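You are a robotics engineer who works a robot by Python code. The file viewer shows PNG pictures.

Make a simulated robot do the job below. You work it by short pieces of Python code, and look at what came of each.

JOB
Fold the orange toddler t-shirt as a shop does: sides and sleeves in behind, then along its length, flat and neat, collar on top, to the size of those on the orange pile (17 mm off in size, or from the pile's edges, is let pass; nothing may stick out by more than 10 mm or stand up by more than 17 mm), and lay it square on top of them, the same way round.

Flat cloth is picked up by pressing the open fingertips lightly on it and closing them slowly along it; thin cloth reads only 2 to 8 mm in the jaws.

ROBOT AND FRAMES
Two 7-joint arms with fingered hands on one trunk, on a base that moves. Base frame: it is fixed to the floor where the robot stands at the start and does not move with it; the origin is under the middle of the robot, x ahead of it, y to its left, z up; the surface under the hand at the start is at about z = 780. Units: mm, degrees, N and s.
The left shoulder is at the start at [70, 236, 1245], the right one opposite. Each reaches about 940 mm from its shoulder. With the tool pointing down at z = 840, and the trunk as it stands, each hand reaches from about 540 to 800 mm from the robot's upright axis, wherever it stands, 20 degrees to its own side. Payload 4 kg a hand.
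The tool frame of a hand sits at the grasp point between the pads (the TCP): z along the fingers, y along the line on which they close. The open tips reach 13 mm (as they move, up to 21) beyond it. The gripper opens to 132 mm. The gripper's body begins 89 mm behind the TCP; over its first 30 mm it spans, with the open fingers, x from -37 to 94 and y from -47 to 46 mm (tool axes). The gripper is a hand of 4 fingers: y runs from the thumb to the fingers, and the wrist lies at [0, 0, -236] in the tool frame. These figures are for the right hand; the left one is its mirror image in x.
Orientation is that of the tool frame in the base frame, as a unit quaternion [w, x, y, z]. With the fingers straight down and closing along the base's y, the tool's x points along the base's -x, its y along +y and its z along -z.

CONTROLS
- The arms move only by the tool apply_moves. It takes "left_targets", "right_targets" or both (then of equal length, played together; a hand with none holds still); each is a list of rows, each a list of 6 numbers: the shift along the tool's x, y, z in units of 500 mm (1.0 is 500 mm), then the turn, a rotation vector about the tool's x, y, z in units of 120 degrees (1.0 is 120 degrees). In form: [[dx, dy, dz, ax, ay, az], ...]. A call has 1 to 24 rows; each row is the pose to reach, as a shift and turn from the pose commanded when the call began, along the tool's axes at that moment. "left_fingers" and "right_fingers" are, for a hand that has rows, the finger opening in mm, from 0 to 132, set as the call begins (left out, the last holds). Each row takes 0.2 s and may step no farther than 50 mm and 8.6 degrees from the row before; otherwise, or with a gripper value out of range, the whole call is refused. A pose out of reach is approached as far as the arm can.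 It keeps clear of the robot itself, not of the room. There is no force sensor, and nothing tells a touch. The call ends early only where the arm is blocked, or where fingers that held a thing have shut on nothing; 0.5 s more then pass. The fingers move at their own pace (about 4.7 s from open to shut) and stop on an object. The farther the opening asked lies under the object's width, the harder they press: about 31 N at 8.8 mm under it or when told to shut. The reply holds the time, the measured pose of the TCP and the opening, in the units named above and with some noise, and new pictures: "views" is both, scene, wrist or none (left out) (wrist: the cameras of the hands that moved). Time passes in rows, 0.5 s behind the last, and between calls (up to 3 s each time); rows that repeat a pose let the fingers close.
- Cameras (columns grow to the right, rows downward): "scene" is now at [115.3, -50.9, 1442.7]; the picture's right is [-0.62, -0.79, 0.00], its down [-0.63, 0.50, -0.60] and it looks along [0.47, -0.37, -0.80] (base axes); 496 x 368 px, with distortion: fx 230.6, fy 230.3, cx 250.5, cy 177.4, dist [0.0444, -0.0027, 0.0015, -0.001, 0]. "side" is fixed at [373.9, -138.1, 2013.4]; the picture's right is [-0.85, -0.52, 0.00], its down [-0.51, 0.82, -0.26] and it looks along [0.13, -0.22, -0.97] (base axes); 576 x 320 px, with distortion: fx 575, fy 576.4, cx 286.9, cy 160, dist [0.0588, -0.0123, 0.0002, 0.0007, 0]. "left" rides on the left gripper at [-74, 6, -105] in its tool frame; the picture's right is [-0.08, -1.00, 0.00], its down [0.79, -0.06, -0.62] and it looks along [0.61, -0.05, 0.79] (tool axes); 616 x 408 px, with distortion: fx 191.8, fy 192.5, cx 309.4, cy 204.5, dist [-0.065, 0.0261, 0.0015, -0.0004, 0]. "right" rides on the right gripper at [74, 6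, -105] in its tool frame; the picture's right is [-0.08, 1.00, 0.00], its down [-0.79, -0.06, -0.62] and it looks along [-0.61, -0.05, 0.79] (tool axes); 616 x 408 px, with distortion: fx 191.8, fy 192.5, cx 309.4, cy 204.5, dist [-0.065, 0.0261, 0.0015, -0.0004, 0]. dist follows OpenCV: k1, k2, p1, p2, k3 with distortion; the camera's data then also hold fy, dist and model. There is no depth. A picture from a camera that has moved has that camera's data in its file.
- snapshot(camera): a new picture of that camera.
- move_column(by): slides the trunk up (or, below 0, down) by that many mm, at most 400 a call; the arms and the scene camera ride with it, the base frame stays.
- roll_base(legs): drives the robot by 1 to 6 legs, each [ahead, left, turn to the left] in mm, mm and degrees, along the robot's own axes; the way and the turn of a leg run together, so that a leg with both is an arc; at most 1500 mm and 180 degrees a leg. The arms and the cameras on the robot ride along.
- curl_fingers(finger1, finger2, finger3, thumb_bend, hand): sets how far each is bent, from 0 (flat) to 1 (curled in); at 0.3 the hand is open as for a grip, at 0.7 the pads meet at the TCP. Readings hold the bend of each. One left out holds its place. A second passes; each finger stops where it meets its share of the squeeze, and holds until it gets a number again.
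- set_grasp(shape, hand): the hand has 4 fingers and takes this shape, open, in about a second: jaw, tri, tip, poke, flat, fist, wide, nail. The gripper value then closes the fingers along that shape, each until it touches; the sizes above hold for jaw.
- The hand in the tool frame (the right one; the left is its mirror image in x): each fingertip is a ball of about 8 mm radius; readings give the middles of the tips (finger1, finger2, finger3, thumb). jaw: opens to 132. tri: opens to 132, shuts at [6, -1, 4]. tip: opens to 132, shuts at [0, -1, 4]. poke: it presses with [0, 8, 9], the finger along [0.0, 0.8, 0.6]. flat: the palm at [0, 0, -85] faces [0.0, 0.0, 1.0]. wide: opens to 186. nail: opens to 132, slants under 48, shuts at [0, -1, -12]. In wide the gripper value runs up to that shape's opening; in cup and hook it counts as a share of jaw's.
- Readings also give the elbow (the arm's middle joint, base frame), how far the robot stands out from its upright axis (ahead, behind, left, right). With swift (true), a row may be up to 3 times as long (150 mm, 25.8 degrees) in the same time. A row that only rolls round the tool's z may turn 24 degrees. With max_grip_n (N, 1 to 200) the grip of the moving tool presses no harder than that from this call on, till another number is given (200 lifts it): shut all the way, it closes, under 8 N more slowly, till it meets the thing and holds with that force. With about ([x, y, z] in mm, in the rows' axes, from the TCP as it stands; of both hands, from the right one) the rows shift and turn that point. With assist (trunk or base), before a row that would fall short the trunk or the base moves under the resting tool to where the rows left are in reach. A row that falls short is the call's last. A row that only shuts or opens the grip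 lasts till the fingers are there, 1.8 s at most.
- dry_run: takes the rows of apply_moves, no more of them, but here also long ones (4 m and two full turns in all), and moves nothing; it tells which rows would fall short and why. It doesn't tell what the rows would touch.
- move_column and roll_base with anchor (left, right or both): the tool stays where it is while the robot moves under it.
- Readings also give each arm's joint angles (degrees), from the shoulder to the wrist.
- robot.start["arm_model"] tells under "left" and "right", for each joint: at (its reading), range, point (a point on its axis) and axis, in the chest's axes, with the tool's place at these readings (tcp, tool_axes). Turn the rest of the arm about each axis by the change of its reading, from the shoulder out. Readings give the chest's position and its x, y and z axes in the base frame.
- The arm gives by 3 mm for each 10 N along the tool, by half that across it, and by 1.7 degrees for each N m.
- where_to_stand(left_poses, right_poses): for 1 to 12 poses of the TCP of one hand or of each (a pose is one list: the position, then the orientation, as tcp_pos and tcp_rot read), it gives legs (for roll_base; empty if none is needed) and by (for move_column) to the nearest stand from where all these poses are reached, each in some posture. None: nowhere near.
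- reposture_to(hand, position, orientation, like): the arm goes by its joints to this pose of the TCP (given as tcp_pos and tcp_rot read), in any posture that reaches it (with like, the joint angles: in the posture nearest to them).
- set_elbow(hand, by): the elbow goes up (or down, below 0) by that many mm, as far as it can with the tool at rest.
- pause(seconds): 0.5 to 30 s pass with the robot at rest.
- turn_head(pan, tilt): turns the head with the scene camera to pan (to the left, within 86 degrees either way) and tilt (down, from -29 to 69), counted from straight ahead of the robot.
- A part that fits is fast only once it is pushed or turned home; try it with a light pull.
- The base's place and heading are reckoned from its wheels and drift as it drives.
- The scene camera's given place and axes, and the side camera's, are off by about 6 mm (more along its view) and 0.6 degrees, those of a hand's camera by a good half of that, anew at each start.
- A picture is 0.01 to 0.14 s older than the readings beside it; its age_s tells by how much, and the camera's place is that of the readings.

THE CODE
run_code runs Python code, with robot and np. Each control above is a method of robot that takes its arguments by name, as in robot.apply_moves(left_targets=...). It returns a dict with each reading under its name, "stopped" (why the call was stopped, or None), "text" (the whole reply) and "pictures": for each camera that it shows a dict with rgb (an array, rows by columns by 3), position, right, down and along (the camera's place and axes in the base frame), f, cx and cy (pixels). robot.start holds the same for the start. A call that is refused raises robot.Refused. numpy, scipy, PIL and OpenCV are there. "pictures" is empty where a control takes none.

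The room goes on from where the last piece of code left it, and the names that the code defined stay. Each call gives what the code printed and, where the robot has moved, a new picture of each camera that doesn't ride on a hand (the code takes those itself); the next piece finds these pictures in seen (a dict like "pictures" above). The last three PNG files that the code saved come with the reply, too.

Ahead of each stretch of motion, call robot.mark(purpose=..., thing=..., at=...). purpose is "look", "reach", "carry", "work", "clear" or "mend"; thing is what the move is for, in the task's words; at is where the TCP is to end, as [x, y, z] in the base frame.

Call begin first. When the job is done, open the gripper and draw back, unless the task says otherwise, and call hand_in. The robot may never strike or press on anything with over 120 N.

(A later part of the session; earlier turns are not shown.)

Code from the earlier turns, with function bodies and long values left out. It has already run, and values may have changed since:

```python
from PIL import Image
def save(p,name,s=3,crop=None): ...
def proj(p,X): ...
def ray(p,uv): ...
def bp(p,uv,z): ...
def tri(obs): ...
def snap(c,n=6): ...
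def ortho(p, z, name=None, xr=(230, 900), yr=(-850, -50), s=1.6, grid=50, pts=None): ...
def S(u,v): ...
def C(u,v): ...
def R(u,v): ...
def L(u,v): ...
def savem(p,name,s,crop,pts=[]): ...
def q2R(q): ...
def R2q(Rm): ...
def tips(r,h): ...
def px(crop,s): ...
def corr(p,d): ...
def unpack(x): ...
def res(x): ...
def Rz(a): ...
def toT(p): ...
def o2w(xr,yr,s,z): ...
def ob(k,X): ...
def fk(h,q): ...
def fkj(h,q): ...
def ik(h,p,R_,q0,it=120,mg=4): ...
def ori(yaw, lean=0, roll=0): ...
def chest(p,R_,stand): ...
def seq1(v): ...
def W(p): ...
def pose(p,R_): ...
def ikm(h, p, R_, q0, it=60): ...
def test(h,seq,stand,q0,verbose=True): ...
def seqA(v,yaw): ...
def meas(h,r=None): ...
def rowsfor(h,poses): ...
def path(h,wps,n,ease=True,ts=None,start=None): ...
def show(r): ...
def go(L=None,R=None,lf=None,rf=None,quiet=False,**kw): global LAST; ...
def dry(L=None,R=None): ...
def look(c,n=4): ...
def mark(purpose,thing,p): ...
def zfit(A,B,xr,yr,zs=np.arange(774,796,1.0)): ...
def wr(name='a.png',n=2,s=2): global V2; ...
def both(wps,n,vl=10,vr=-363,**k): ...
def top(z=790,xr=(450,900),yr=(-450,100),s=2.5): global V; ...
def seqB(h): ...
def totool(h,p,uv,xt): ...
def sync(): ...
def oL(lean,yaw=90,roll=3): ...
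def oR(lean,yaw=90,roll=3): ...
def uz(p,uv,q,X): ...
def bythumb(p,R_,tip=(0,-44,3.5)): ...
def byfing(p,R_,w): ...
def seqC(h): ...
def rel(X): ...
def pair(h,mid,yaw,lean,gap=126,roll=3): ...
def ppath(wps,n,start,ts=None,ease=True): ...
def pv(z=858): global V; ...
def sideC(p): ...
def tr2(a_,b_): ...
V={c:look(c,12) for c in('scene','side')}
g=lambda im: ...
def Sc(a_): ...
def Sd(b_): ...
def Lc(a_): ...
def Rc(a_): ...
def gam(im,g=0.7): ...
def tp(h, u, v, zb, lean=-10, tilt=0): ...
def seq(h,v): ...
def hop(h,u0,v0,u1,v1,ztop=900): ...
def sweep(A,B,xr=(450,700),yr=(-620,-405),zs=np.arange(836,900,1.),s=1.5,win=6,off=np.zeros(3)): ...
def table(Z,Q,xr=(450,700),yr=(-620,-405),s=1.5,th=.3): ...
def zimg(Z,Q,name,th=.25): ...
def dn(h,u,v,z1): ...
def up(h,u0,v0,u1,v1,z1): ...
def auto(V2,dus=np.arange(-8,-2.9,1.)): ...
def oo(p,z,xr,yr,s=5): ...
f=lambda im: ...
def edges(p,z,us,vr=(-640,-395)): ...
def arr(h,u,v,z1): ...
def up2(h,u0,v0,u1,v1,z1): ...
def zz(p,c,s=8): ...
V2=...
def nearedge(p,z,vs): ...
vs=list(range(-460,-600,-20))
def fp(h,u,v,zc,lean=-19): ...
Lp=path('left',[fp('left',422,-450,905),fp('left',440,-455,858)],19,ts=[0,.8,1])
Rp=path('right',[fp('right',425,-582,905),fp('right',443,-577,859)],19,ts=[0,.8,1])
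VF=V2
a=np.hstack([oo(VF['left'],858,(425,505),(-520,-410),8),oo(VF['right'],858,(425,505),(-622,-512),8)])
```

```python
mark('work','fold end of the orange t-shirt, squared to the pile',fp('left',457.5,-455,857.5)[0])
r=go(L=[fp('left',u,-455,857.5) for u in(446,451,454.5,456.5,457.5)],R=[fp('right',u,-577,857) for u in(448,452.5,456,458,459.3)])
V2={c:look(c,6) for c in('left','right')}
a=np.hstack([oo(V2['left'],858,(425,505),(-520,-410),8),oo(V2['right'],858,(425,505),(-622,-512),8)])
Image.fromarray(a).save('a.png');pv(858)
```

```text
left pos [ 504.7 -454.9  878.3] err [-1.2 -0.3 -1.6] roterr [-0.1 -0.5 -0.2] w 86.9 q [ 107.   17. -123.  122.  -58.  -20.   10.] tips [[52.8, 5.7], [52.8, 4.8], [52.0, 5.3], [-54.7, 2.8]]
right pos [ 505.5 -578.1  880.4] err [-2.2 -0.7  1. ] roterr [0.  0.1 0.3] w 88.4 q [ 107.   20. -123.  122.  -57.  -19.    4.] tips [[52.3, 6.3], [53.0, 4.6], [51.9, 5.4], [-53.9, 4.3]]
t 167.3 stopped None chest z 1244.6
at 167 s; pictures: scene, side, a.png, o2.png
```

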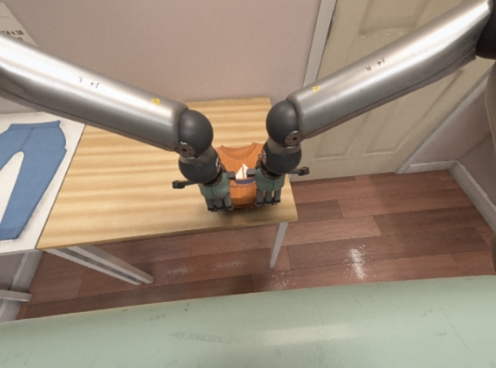

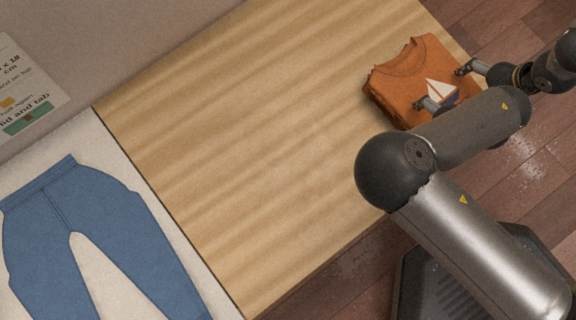

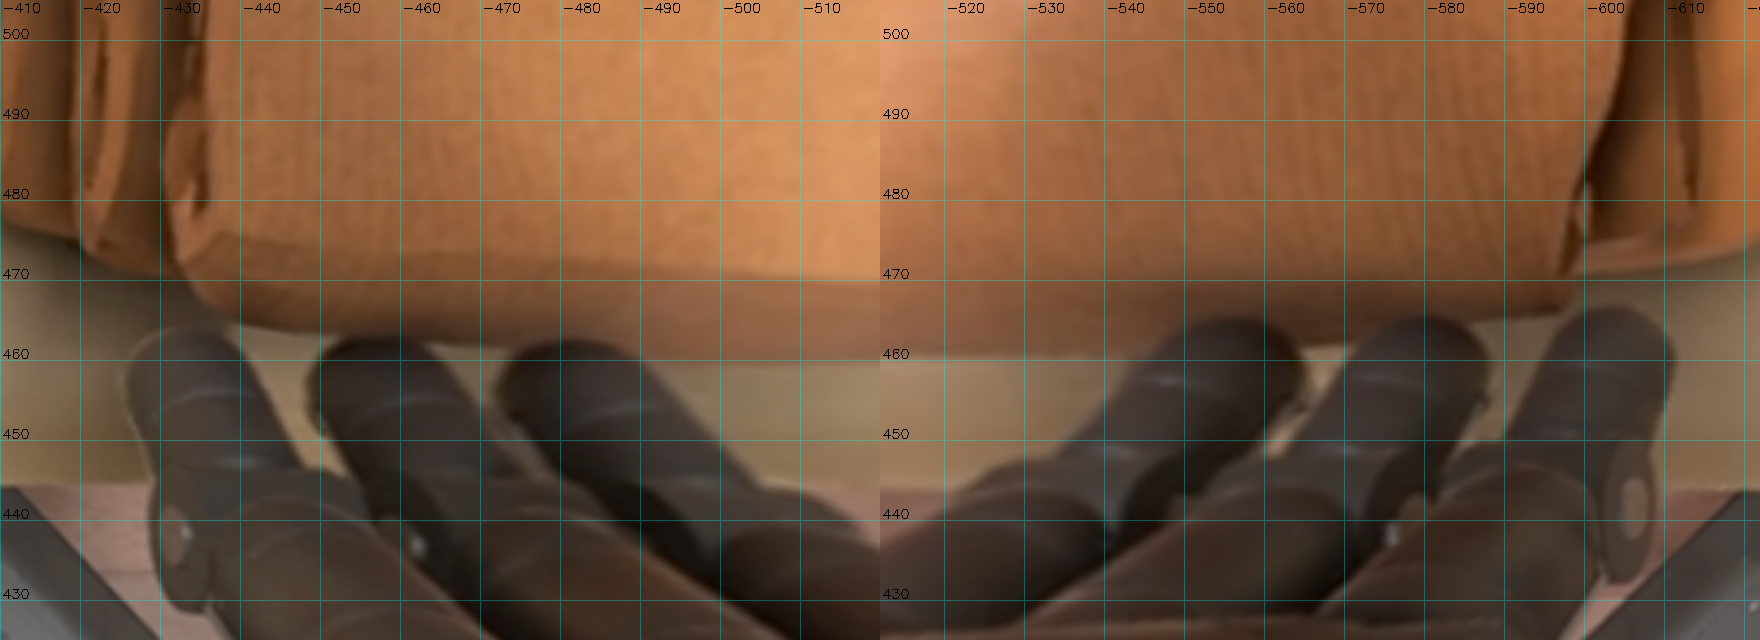

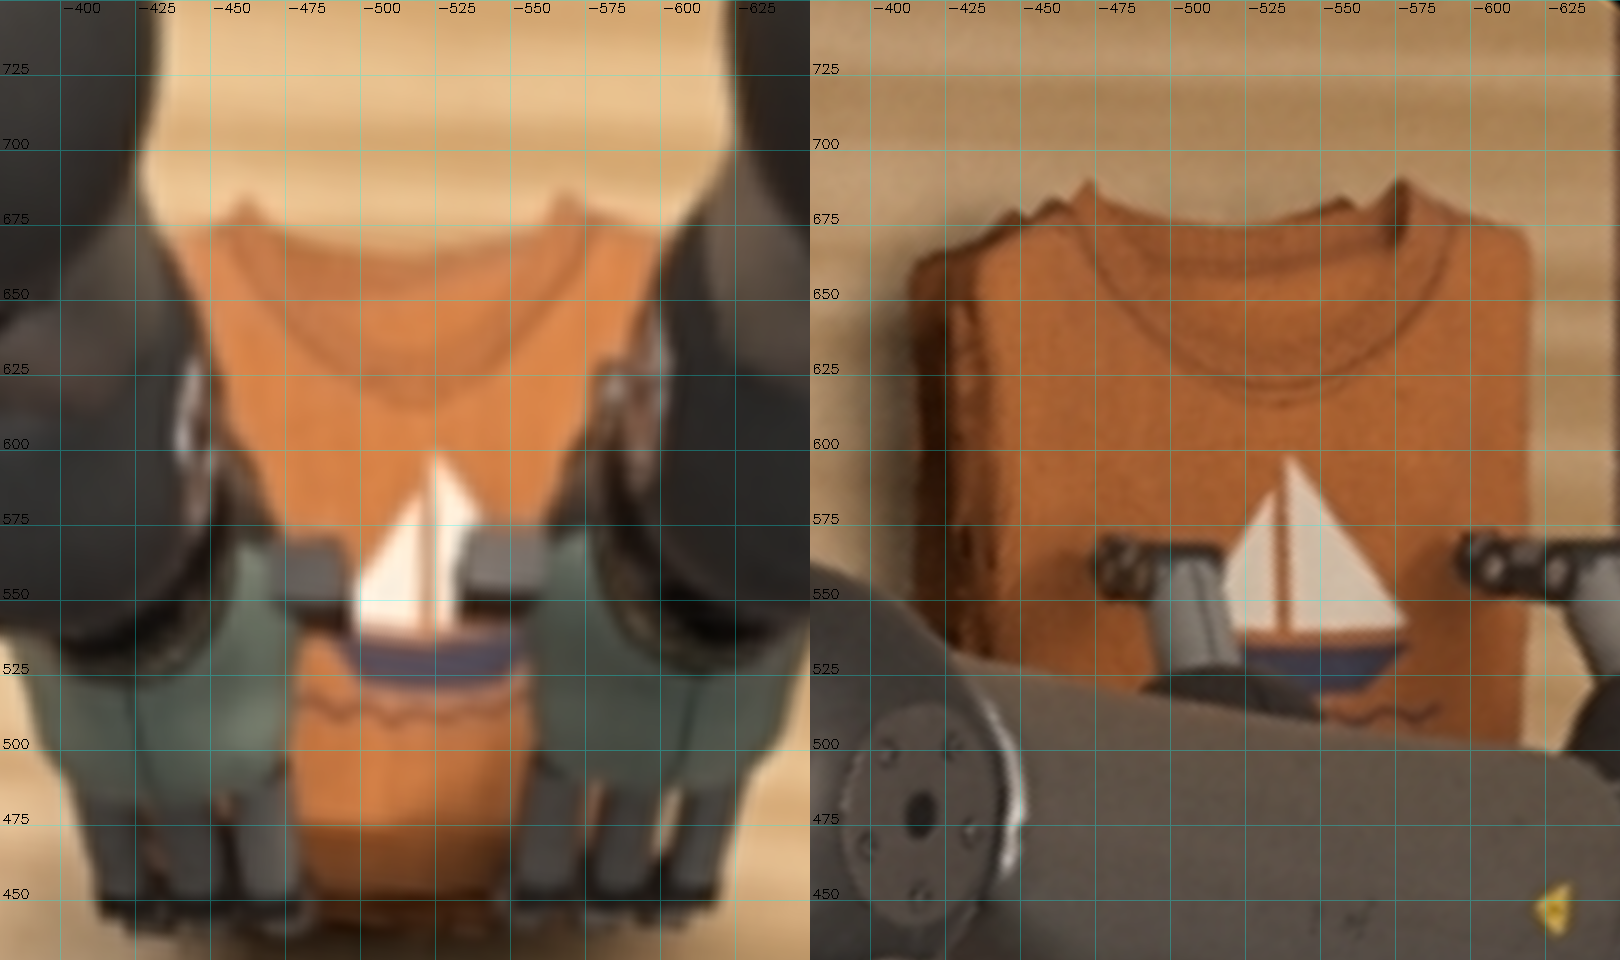

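```python
mark('clear','orange t-shirt',fp('left',415,-452,930)[0])
Lp=path('left',[fp('left',440,-455,862),fp('left',415,-452,930)],7,ts=[0,.3,1]);Rp=path('right',[fp('right',442,-577,862),fp('right',415,-580,930)],7,ts=[0,.3,1])
d_=dry(Lp,Rp)
if 'every row is in reach' in d_['text']:
    r=go(L=Lp,R=Rp)
    V2={c:look(c,12) for c in('left','right')};VG=V2
    Image.fromarray(np.vstack([V2['left']['rgb'],V2['right']['rgb']])).resize((1232,1632),Image.BICUBIC).save('a.png')
    du=auto(V2,np.arange(-6,3.1,1.));print(du)
    Z,Q=sweep(V2['left'],V2['right'],off=np.array([du,0,0.]),zs=np.arange(850,895,.5))
    table(Z,Q,th=.25);zimg(Z,Q,'z.png',.2)
    a=np.hstack([oo(V2['left'],862,(425,505),(-520,-410),8),oo(V2['right'],862,(425,505),(-622,-512),8)])
    Image.fromarray(a).save('b.png')
```

```text
every row is in reach
left fingertips at the last pose, as now bent (base frame): [[236.0, -547.0, 926.0], [227.0, -569.0, 928.0], [219.0, -590.0, 930.0], [322.0, -604.0, 966.0]]
right fingertips at the last pose, as now bent (base frame): [[174.0, -711.0, 929.0], [181.0, -689.0, 931.0], [189.0, -668.0, 932.0], [275.0, -724.0, 967.0]]
left pos [ 461.4 -451.6  950.4] err [-1.9  0.1 -2. ] roterr [-0.2 -0.5 -0.1] w 86.9 q [ 116.   18. -116.  134.  -64.  -13.   22.] tips [[52.8, 5.7], [52.8, 4.8], [52.0, 5.3], [-54.7, 2.8]]
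right pos [ 461.7 -580.9  953.6] err [-1.6 -0.5  1.2] roterr [0.  0.1 0.2] w 88.4 q [ 117.   22. -117.  134.  -63.  -12.   16.] tips [[52.3, 6.3], [53.0, 4.6], [51.9, 5.4], [-53.9, 4.3]]
t 169.2 stopped None chest z 1244.4
[(0.384, np.float64(-6.0)), (0.387, np.float64(-5.0)), (0.391, np.float64(-4.0)), (0.396, np.float64(-3.0)), (0.407, np.float64(-2.0)), (0.416, np.float64(-1.0)), (0.431, np.float64(0.0)), (0.452, np.float64(1.0)), (0.456, np.float64(2.0)), (0.44, np.float64(3.0))]
1.7000000149999992
     -420 -430 -440 -450 -460 -470 -480 -490 -500 -510 -520 -530 -540 -550 -560 -570 -580 -590 -600 -610
680      .    .    .    .    .    .    .    .    .    .    .    .    .    .    .    .    .    .    .    .
670      .    .    .    .    .    .    .  850  850  855    .  850    .    .    .    .    .    .    .    .
660      .    .    .    .    .    .    .    .    .  864    .    .  850    .    .    .    .    .    .    .
650      .    .    .    .    .    .    .    .    .    .    .    .  850  850    .    .    .    .    .    .
640      .  862  853    .    .    .    .    .    .    .    .    .  868  851    .    .    .    .    .    .
630      .  866    .  850    .    .    .    .    .    .    .  855  855  853    .    .    .    .  856  856
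620      .    .    .  850    .    .    .  850    .  861  878  856  857  857    .    .    .    .    .  850
610      .    .    .  852  887  886  861  852    .    .  874  860  860    .    .  866  873  872  850  850
600      .    .    .  859    .  886  886  855    .    .  861  861  866    .    .  871  871  871  850  850
590      .  861    .    .    .  877  887  888    .  861  861  881  867  868  890  888    .  871  850  850
580      .    .    .    .  883    .    .  890  862  862    .  890  894  871  871  883    .    .  850  850
570      .    .  850  869  884    .  867  866  863  863  894  894  864    .  872  872    .    .  850  850
560      .    .    .  876  887  886    .  867  865  860  861  894  864  866  874  874  874    .  850  850
550      .    .    .    .  866  854  854  868  886  861    .  874  864  866  888  874    .  853  850  850
540      .    .    .    .    .  894  894  868  888    .    .  878    .    .  884  884  869    .  858  858
530      .    .  850  869  869  869  869  868    .    .    .    .    .    .  891  869  870    .  856  857
520      .    .  851  868  867  867  867  866  866  864  863  863  864  869  870  884  872  862  861    .
510      .    .  852    .  866  866  866  866  865  864  863  863  865  870  871  873  873  874  862    .
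500      .    .  850  850  865  864  864  865  865  864  863  874  876  871  872  873    .  871  862  851
490      .    .  850  850  866  866  866  865  865  865  886  885  877  867  879  875  870  863  862  850
480      .    .  850  850  850  866  867  867  866  866  867  868    .  867  868    .  868  857    .    .
470      .    .    .    .    .    .    .  875  867  867  872  880    .    .    .    .  868  859    .    .
460      .    .    .    .    .    .    .  879  878  872  890  884    .    .    .    .    .    .    .    .
at 169 s; pictures: scene, side, a.png, z.png, b.png
```

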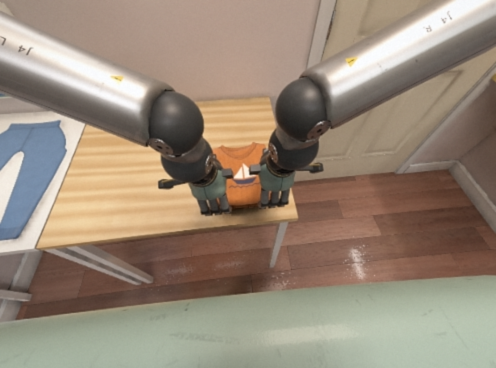

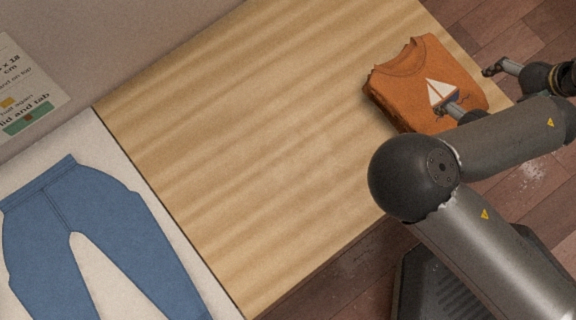

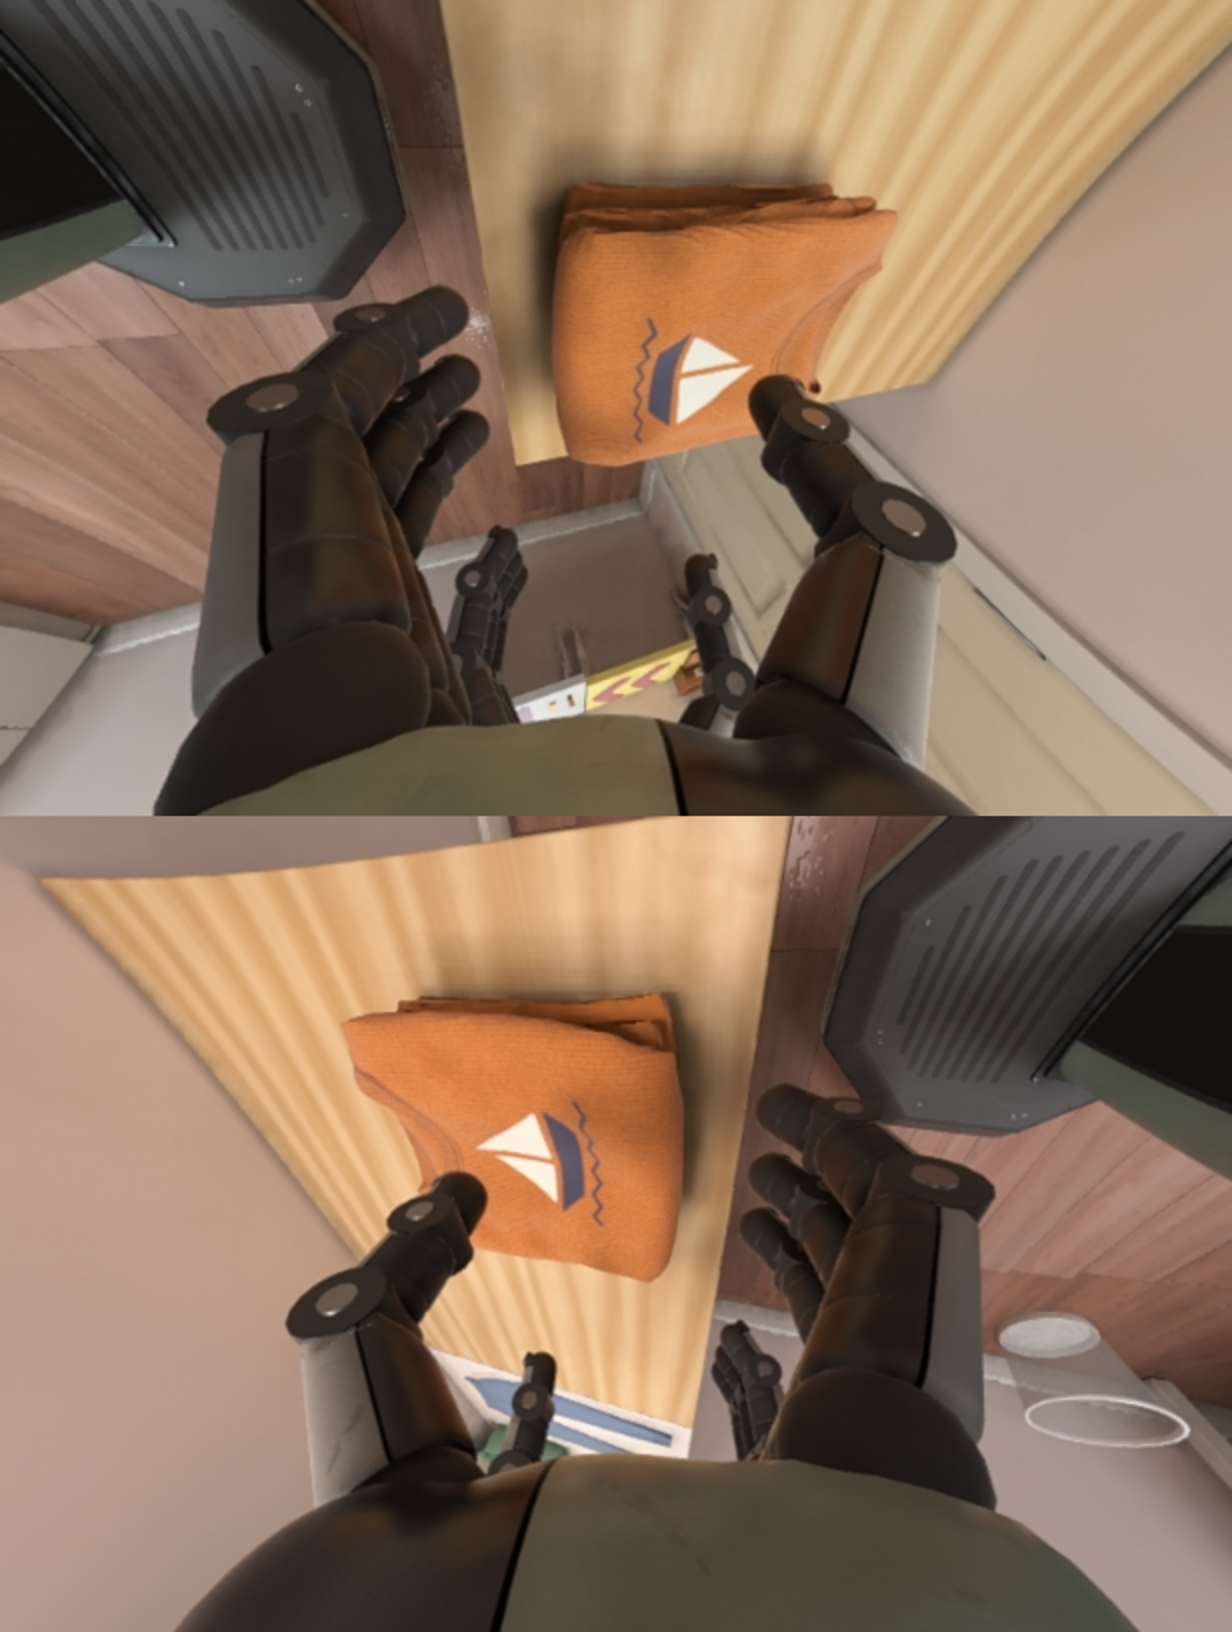

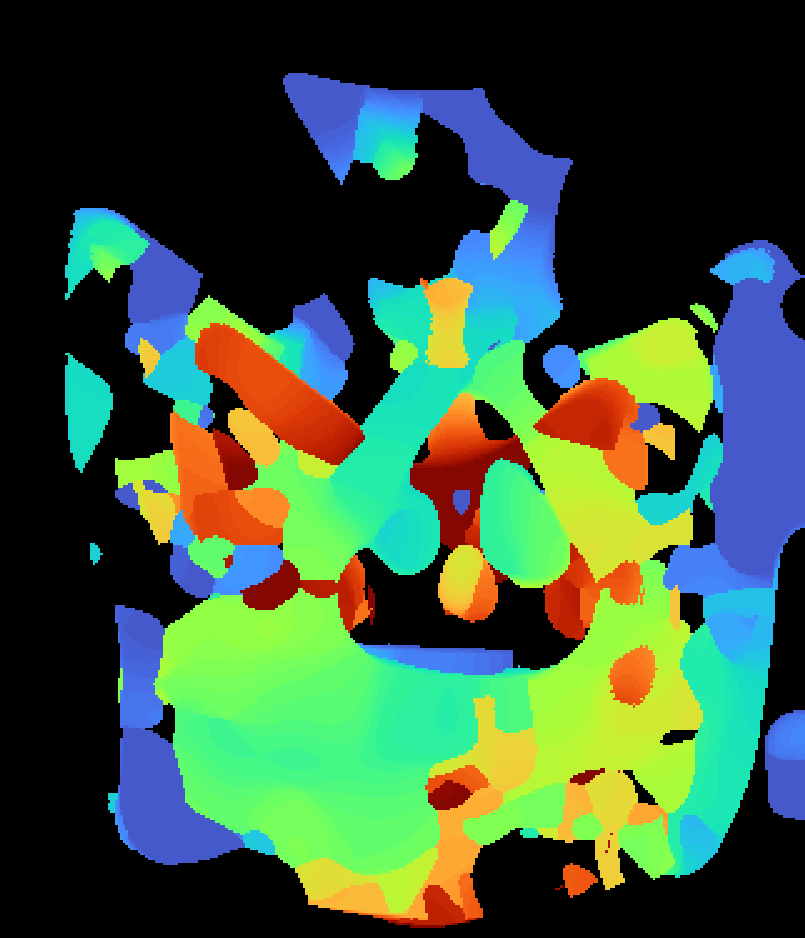

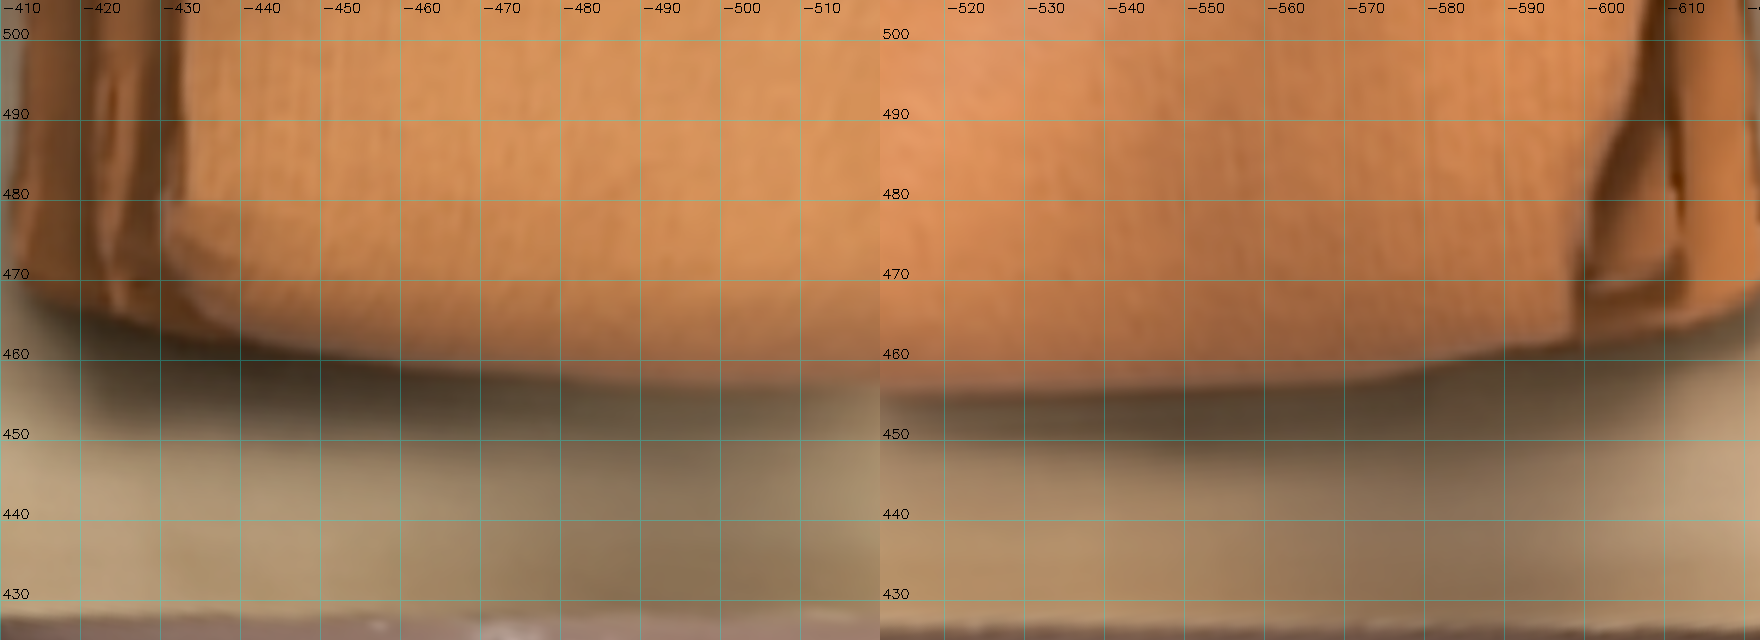

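```python
tL=fp('left',400,-280,1010);tR=fp('right',400,-715,1010)
mark('clear','orange t-shirt on the pile',tL[0])
Lp=path('left',[tL],9);Rp=path('right',[tR],9)
d_=dry(Lp,Rp)
if 'every row is in reach' in d_['text']:
    r=go(L=Lp,R=Rp)
    V2={c:look(c,10) for c in('left','right')};pv(860);V['side']=look('side',20)
    print('mine',nearedge(V['side'],858,vs))
    for e in edges(V['scene'],861,[650,640,620,600,580]):print('scene',e)
    ims=[]
    for k in('left','right'):
        c_=proj(V2[k],[[575,-515,845]])[0].astype(int)
        ims.append(zz(V2[k],(c_[0]-85,c_[1]-55,c_[0]+85,c_[1]+55),7))
    Image.fromarray(np.vstack(ims)).save('a.png')
```

```text
left hand would fall short: row 6, 7, 8, 9 (row 6: joint 4, 5 at its end (1 is at the shoulder); short by 10.0 mm and 0.0 degrees; the last pose is in reach with the trunk moved by -100.0 mm; with assist the robot looks for a place from which the rows are in reach)
left fingertips at the last pose, as now bent (base frame): [[282.0, -381.0, 1006.0], [273.0, -402.0, 1008.0], [266.0, -424.0, 1010.0], [368.0, -438.0, 1046.0]]
right fingertips at the last pose, as now bent (base frame): [[113.0, -832.0, 1009.0], [119.0, -810.0, 1011.0], [128.0, -789.0, 1012.0], [214.0, -845.0, 1047.0]]
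at 169 s; pictures: scene, side
```

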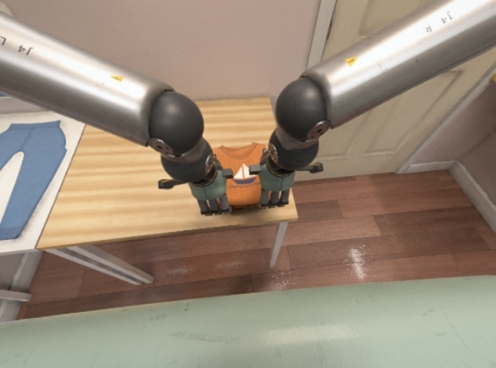

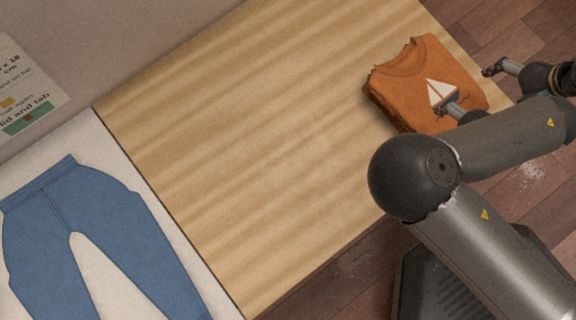

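```python
tL=fp('left',455,-260,985,-10);tR=fp('right',440,-720,985,-10)
Lp=path('left',[tL],9);Rp=path('right',[tR],9)
d_=dry(Lp,Rp)
if 'every row is in reach' in d_['text']:
    mark('clear','orange t-shirt on the pile',tL[0])
    r=go(L=Lp,R=Rp)
    V2={c:look(c,10) for c in('left','right')};pv(860);V['side']=look('side',20)
    print('mine',nearedge(V['side'],858,vs))
    for e in edges(V['scene'],861,[650,640,620,600,580]):print('scene',e)
    ims=[]
    for k in('left','right'):
        c_=proj(V2[k],[[575,-515,845]])[0].astype(int)
        ims.append(zz(V2[k],(c_[0]-85,c_[1]-55,c_[0]+85,c_[1]+55),7))
    Image.fromarray(np.vstack(ims)).save('a.png')
```

```text
every row is in reach
left fingertips at the last pose, as now bent (base frame): [[341.0, -382.0, 981.0], [332.0, -403.0, 983.0], [325.0, -425.0, 985.0], [431.0, -440.0, 1005.0]]
right fingertips at the last pose, as now bent (base frame): [[148.0, -851.0, 984.0], [155.0, -829.0, 986.0], [164.0, -808.0, 987.0], [254.0, -866.0, 1006.0]]
left pos [ 504.8 -258.8  997.2] err [-1.5  0.8 -2.4] roterr [-0.4 -0.5 -0.3] w 86.9 q [ 128.   56. -124.  128.  -68.    6.  -20.] tips [[52.8, 5.7], [52.8, 4.8], [52.0, 5.3], [-54.7, 2.8]]
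right pos [ 489.3 -720.  1000.3] err [-1.9  0.4  0.7] roterr [-0.1  0.1  0.2] w 88.4 q [ 127.   48. -123.  129.  -66.    7.  -14.] tips [[52.3, 6.3], [53.0, 4.6], [51.9, 5.4], [-53.9, 4.3]]
t 171.5 stopped None chest z 1244.9
mine [np.float64(493.25), np.float64(458.25), np.float64(457.75), np.float64(457.25), np.float64(457.75), np.float64(458.75), np.float64(461.0)]
scene (650, -418.5, -607.5, 189.0)
scene (640, -416.75, -607.75, 191.0)
scene (620, -418.5, -607.25, 188.75)
scene (600, -420.0, -607.0, 187.0)
scene (580, -421.75, -606.75, 185.0)
at 171 s; pictures: scene, side, o2.png, a.png
```

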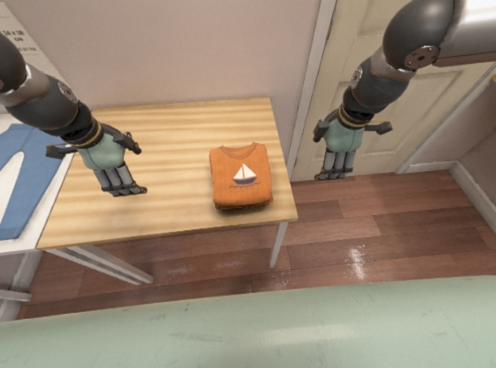

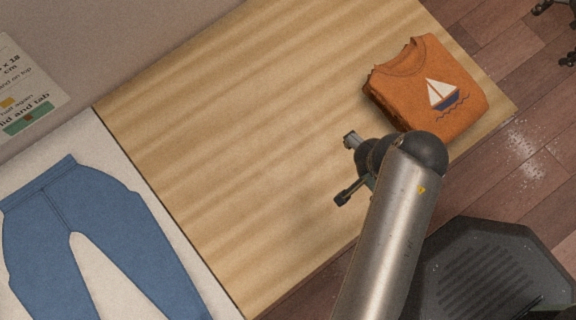

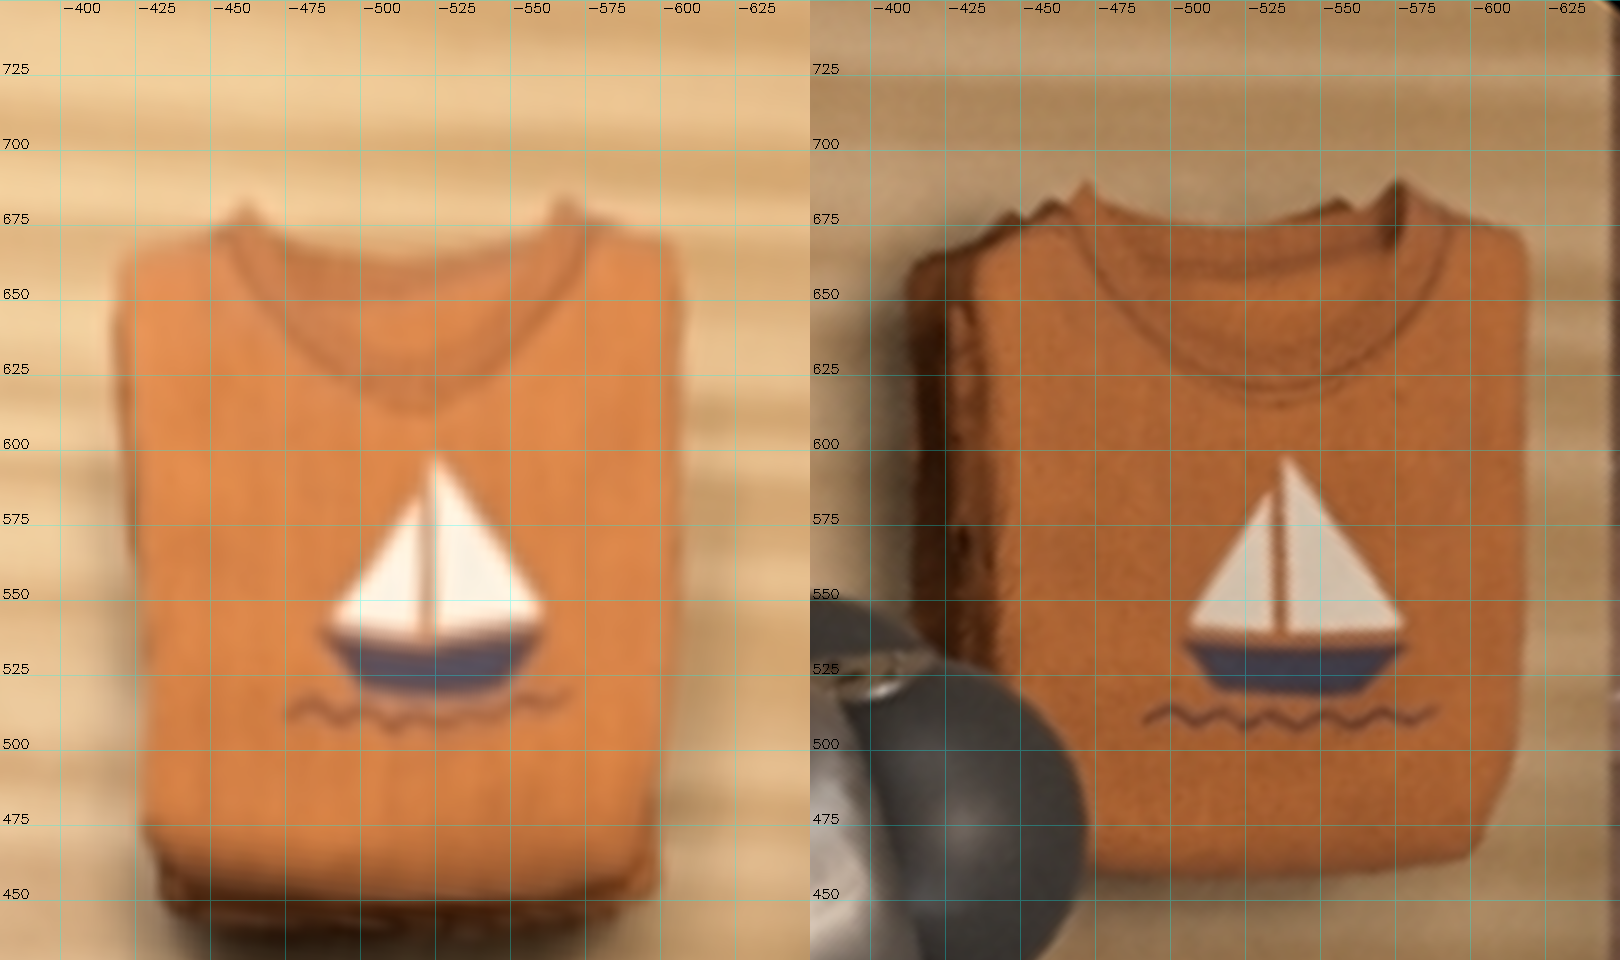

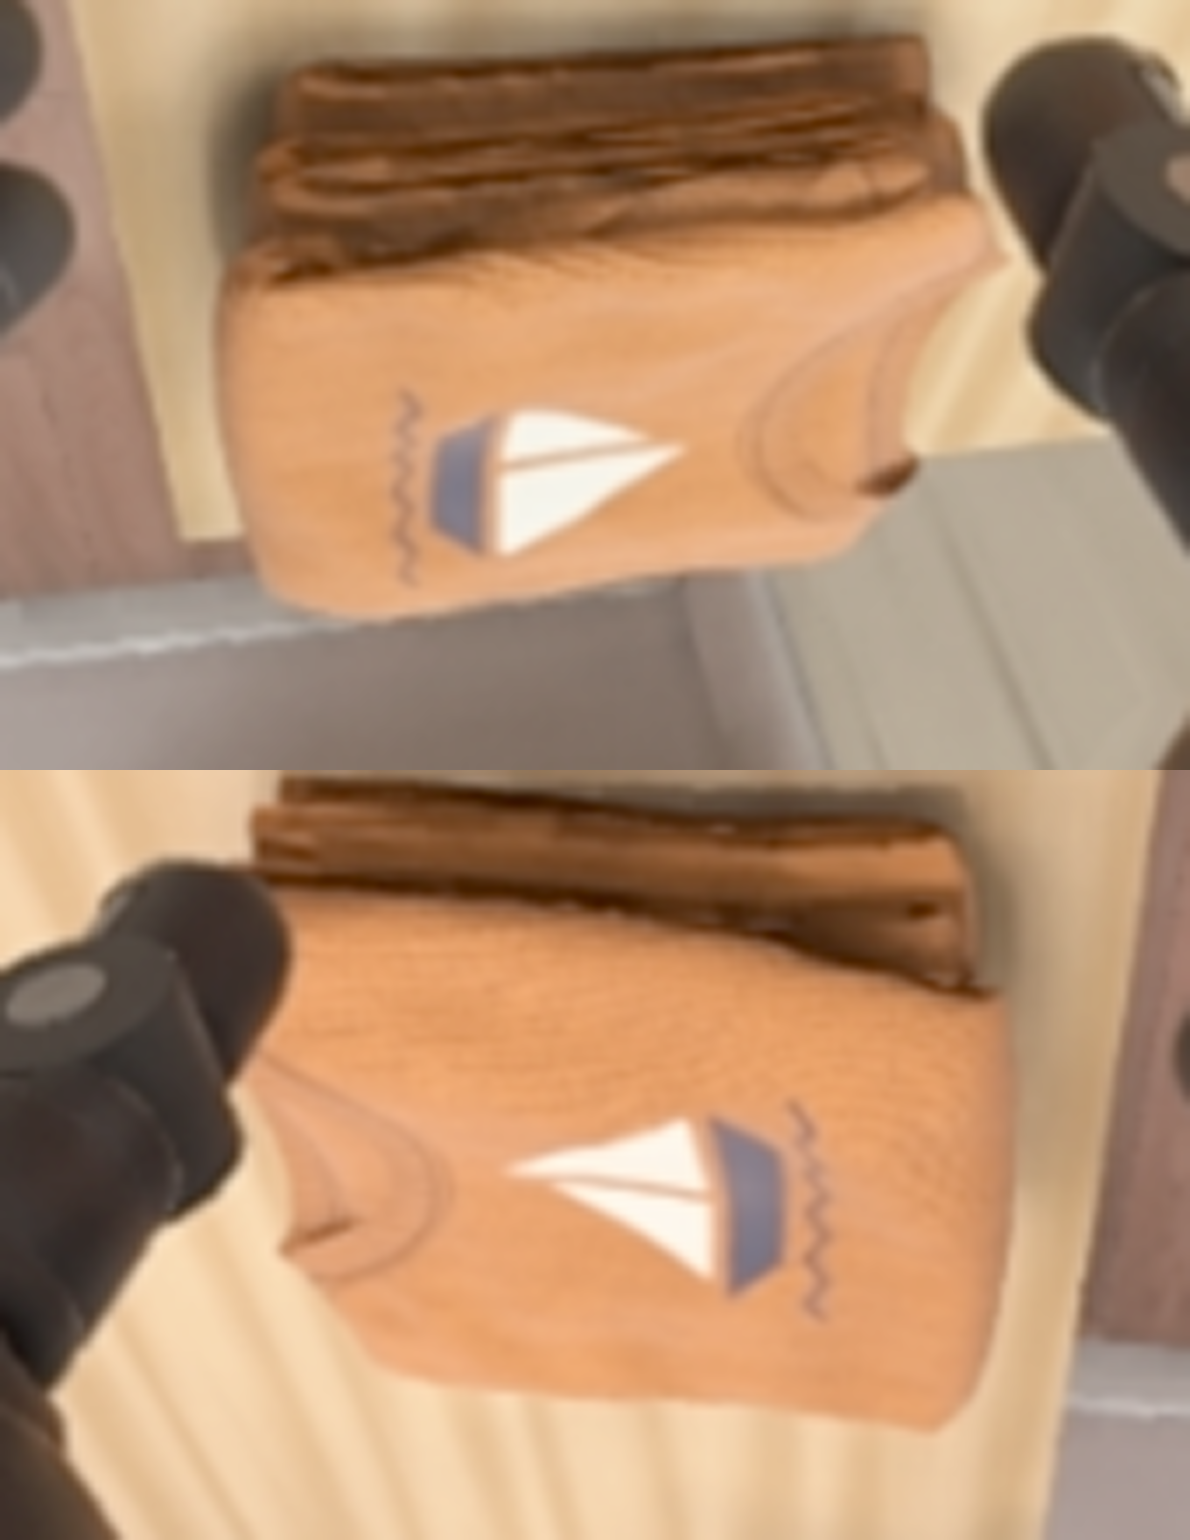

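Request:
hand_in()

```text
Handed in.
```

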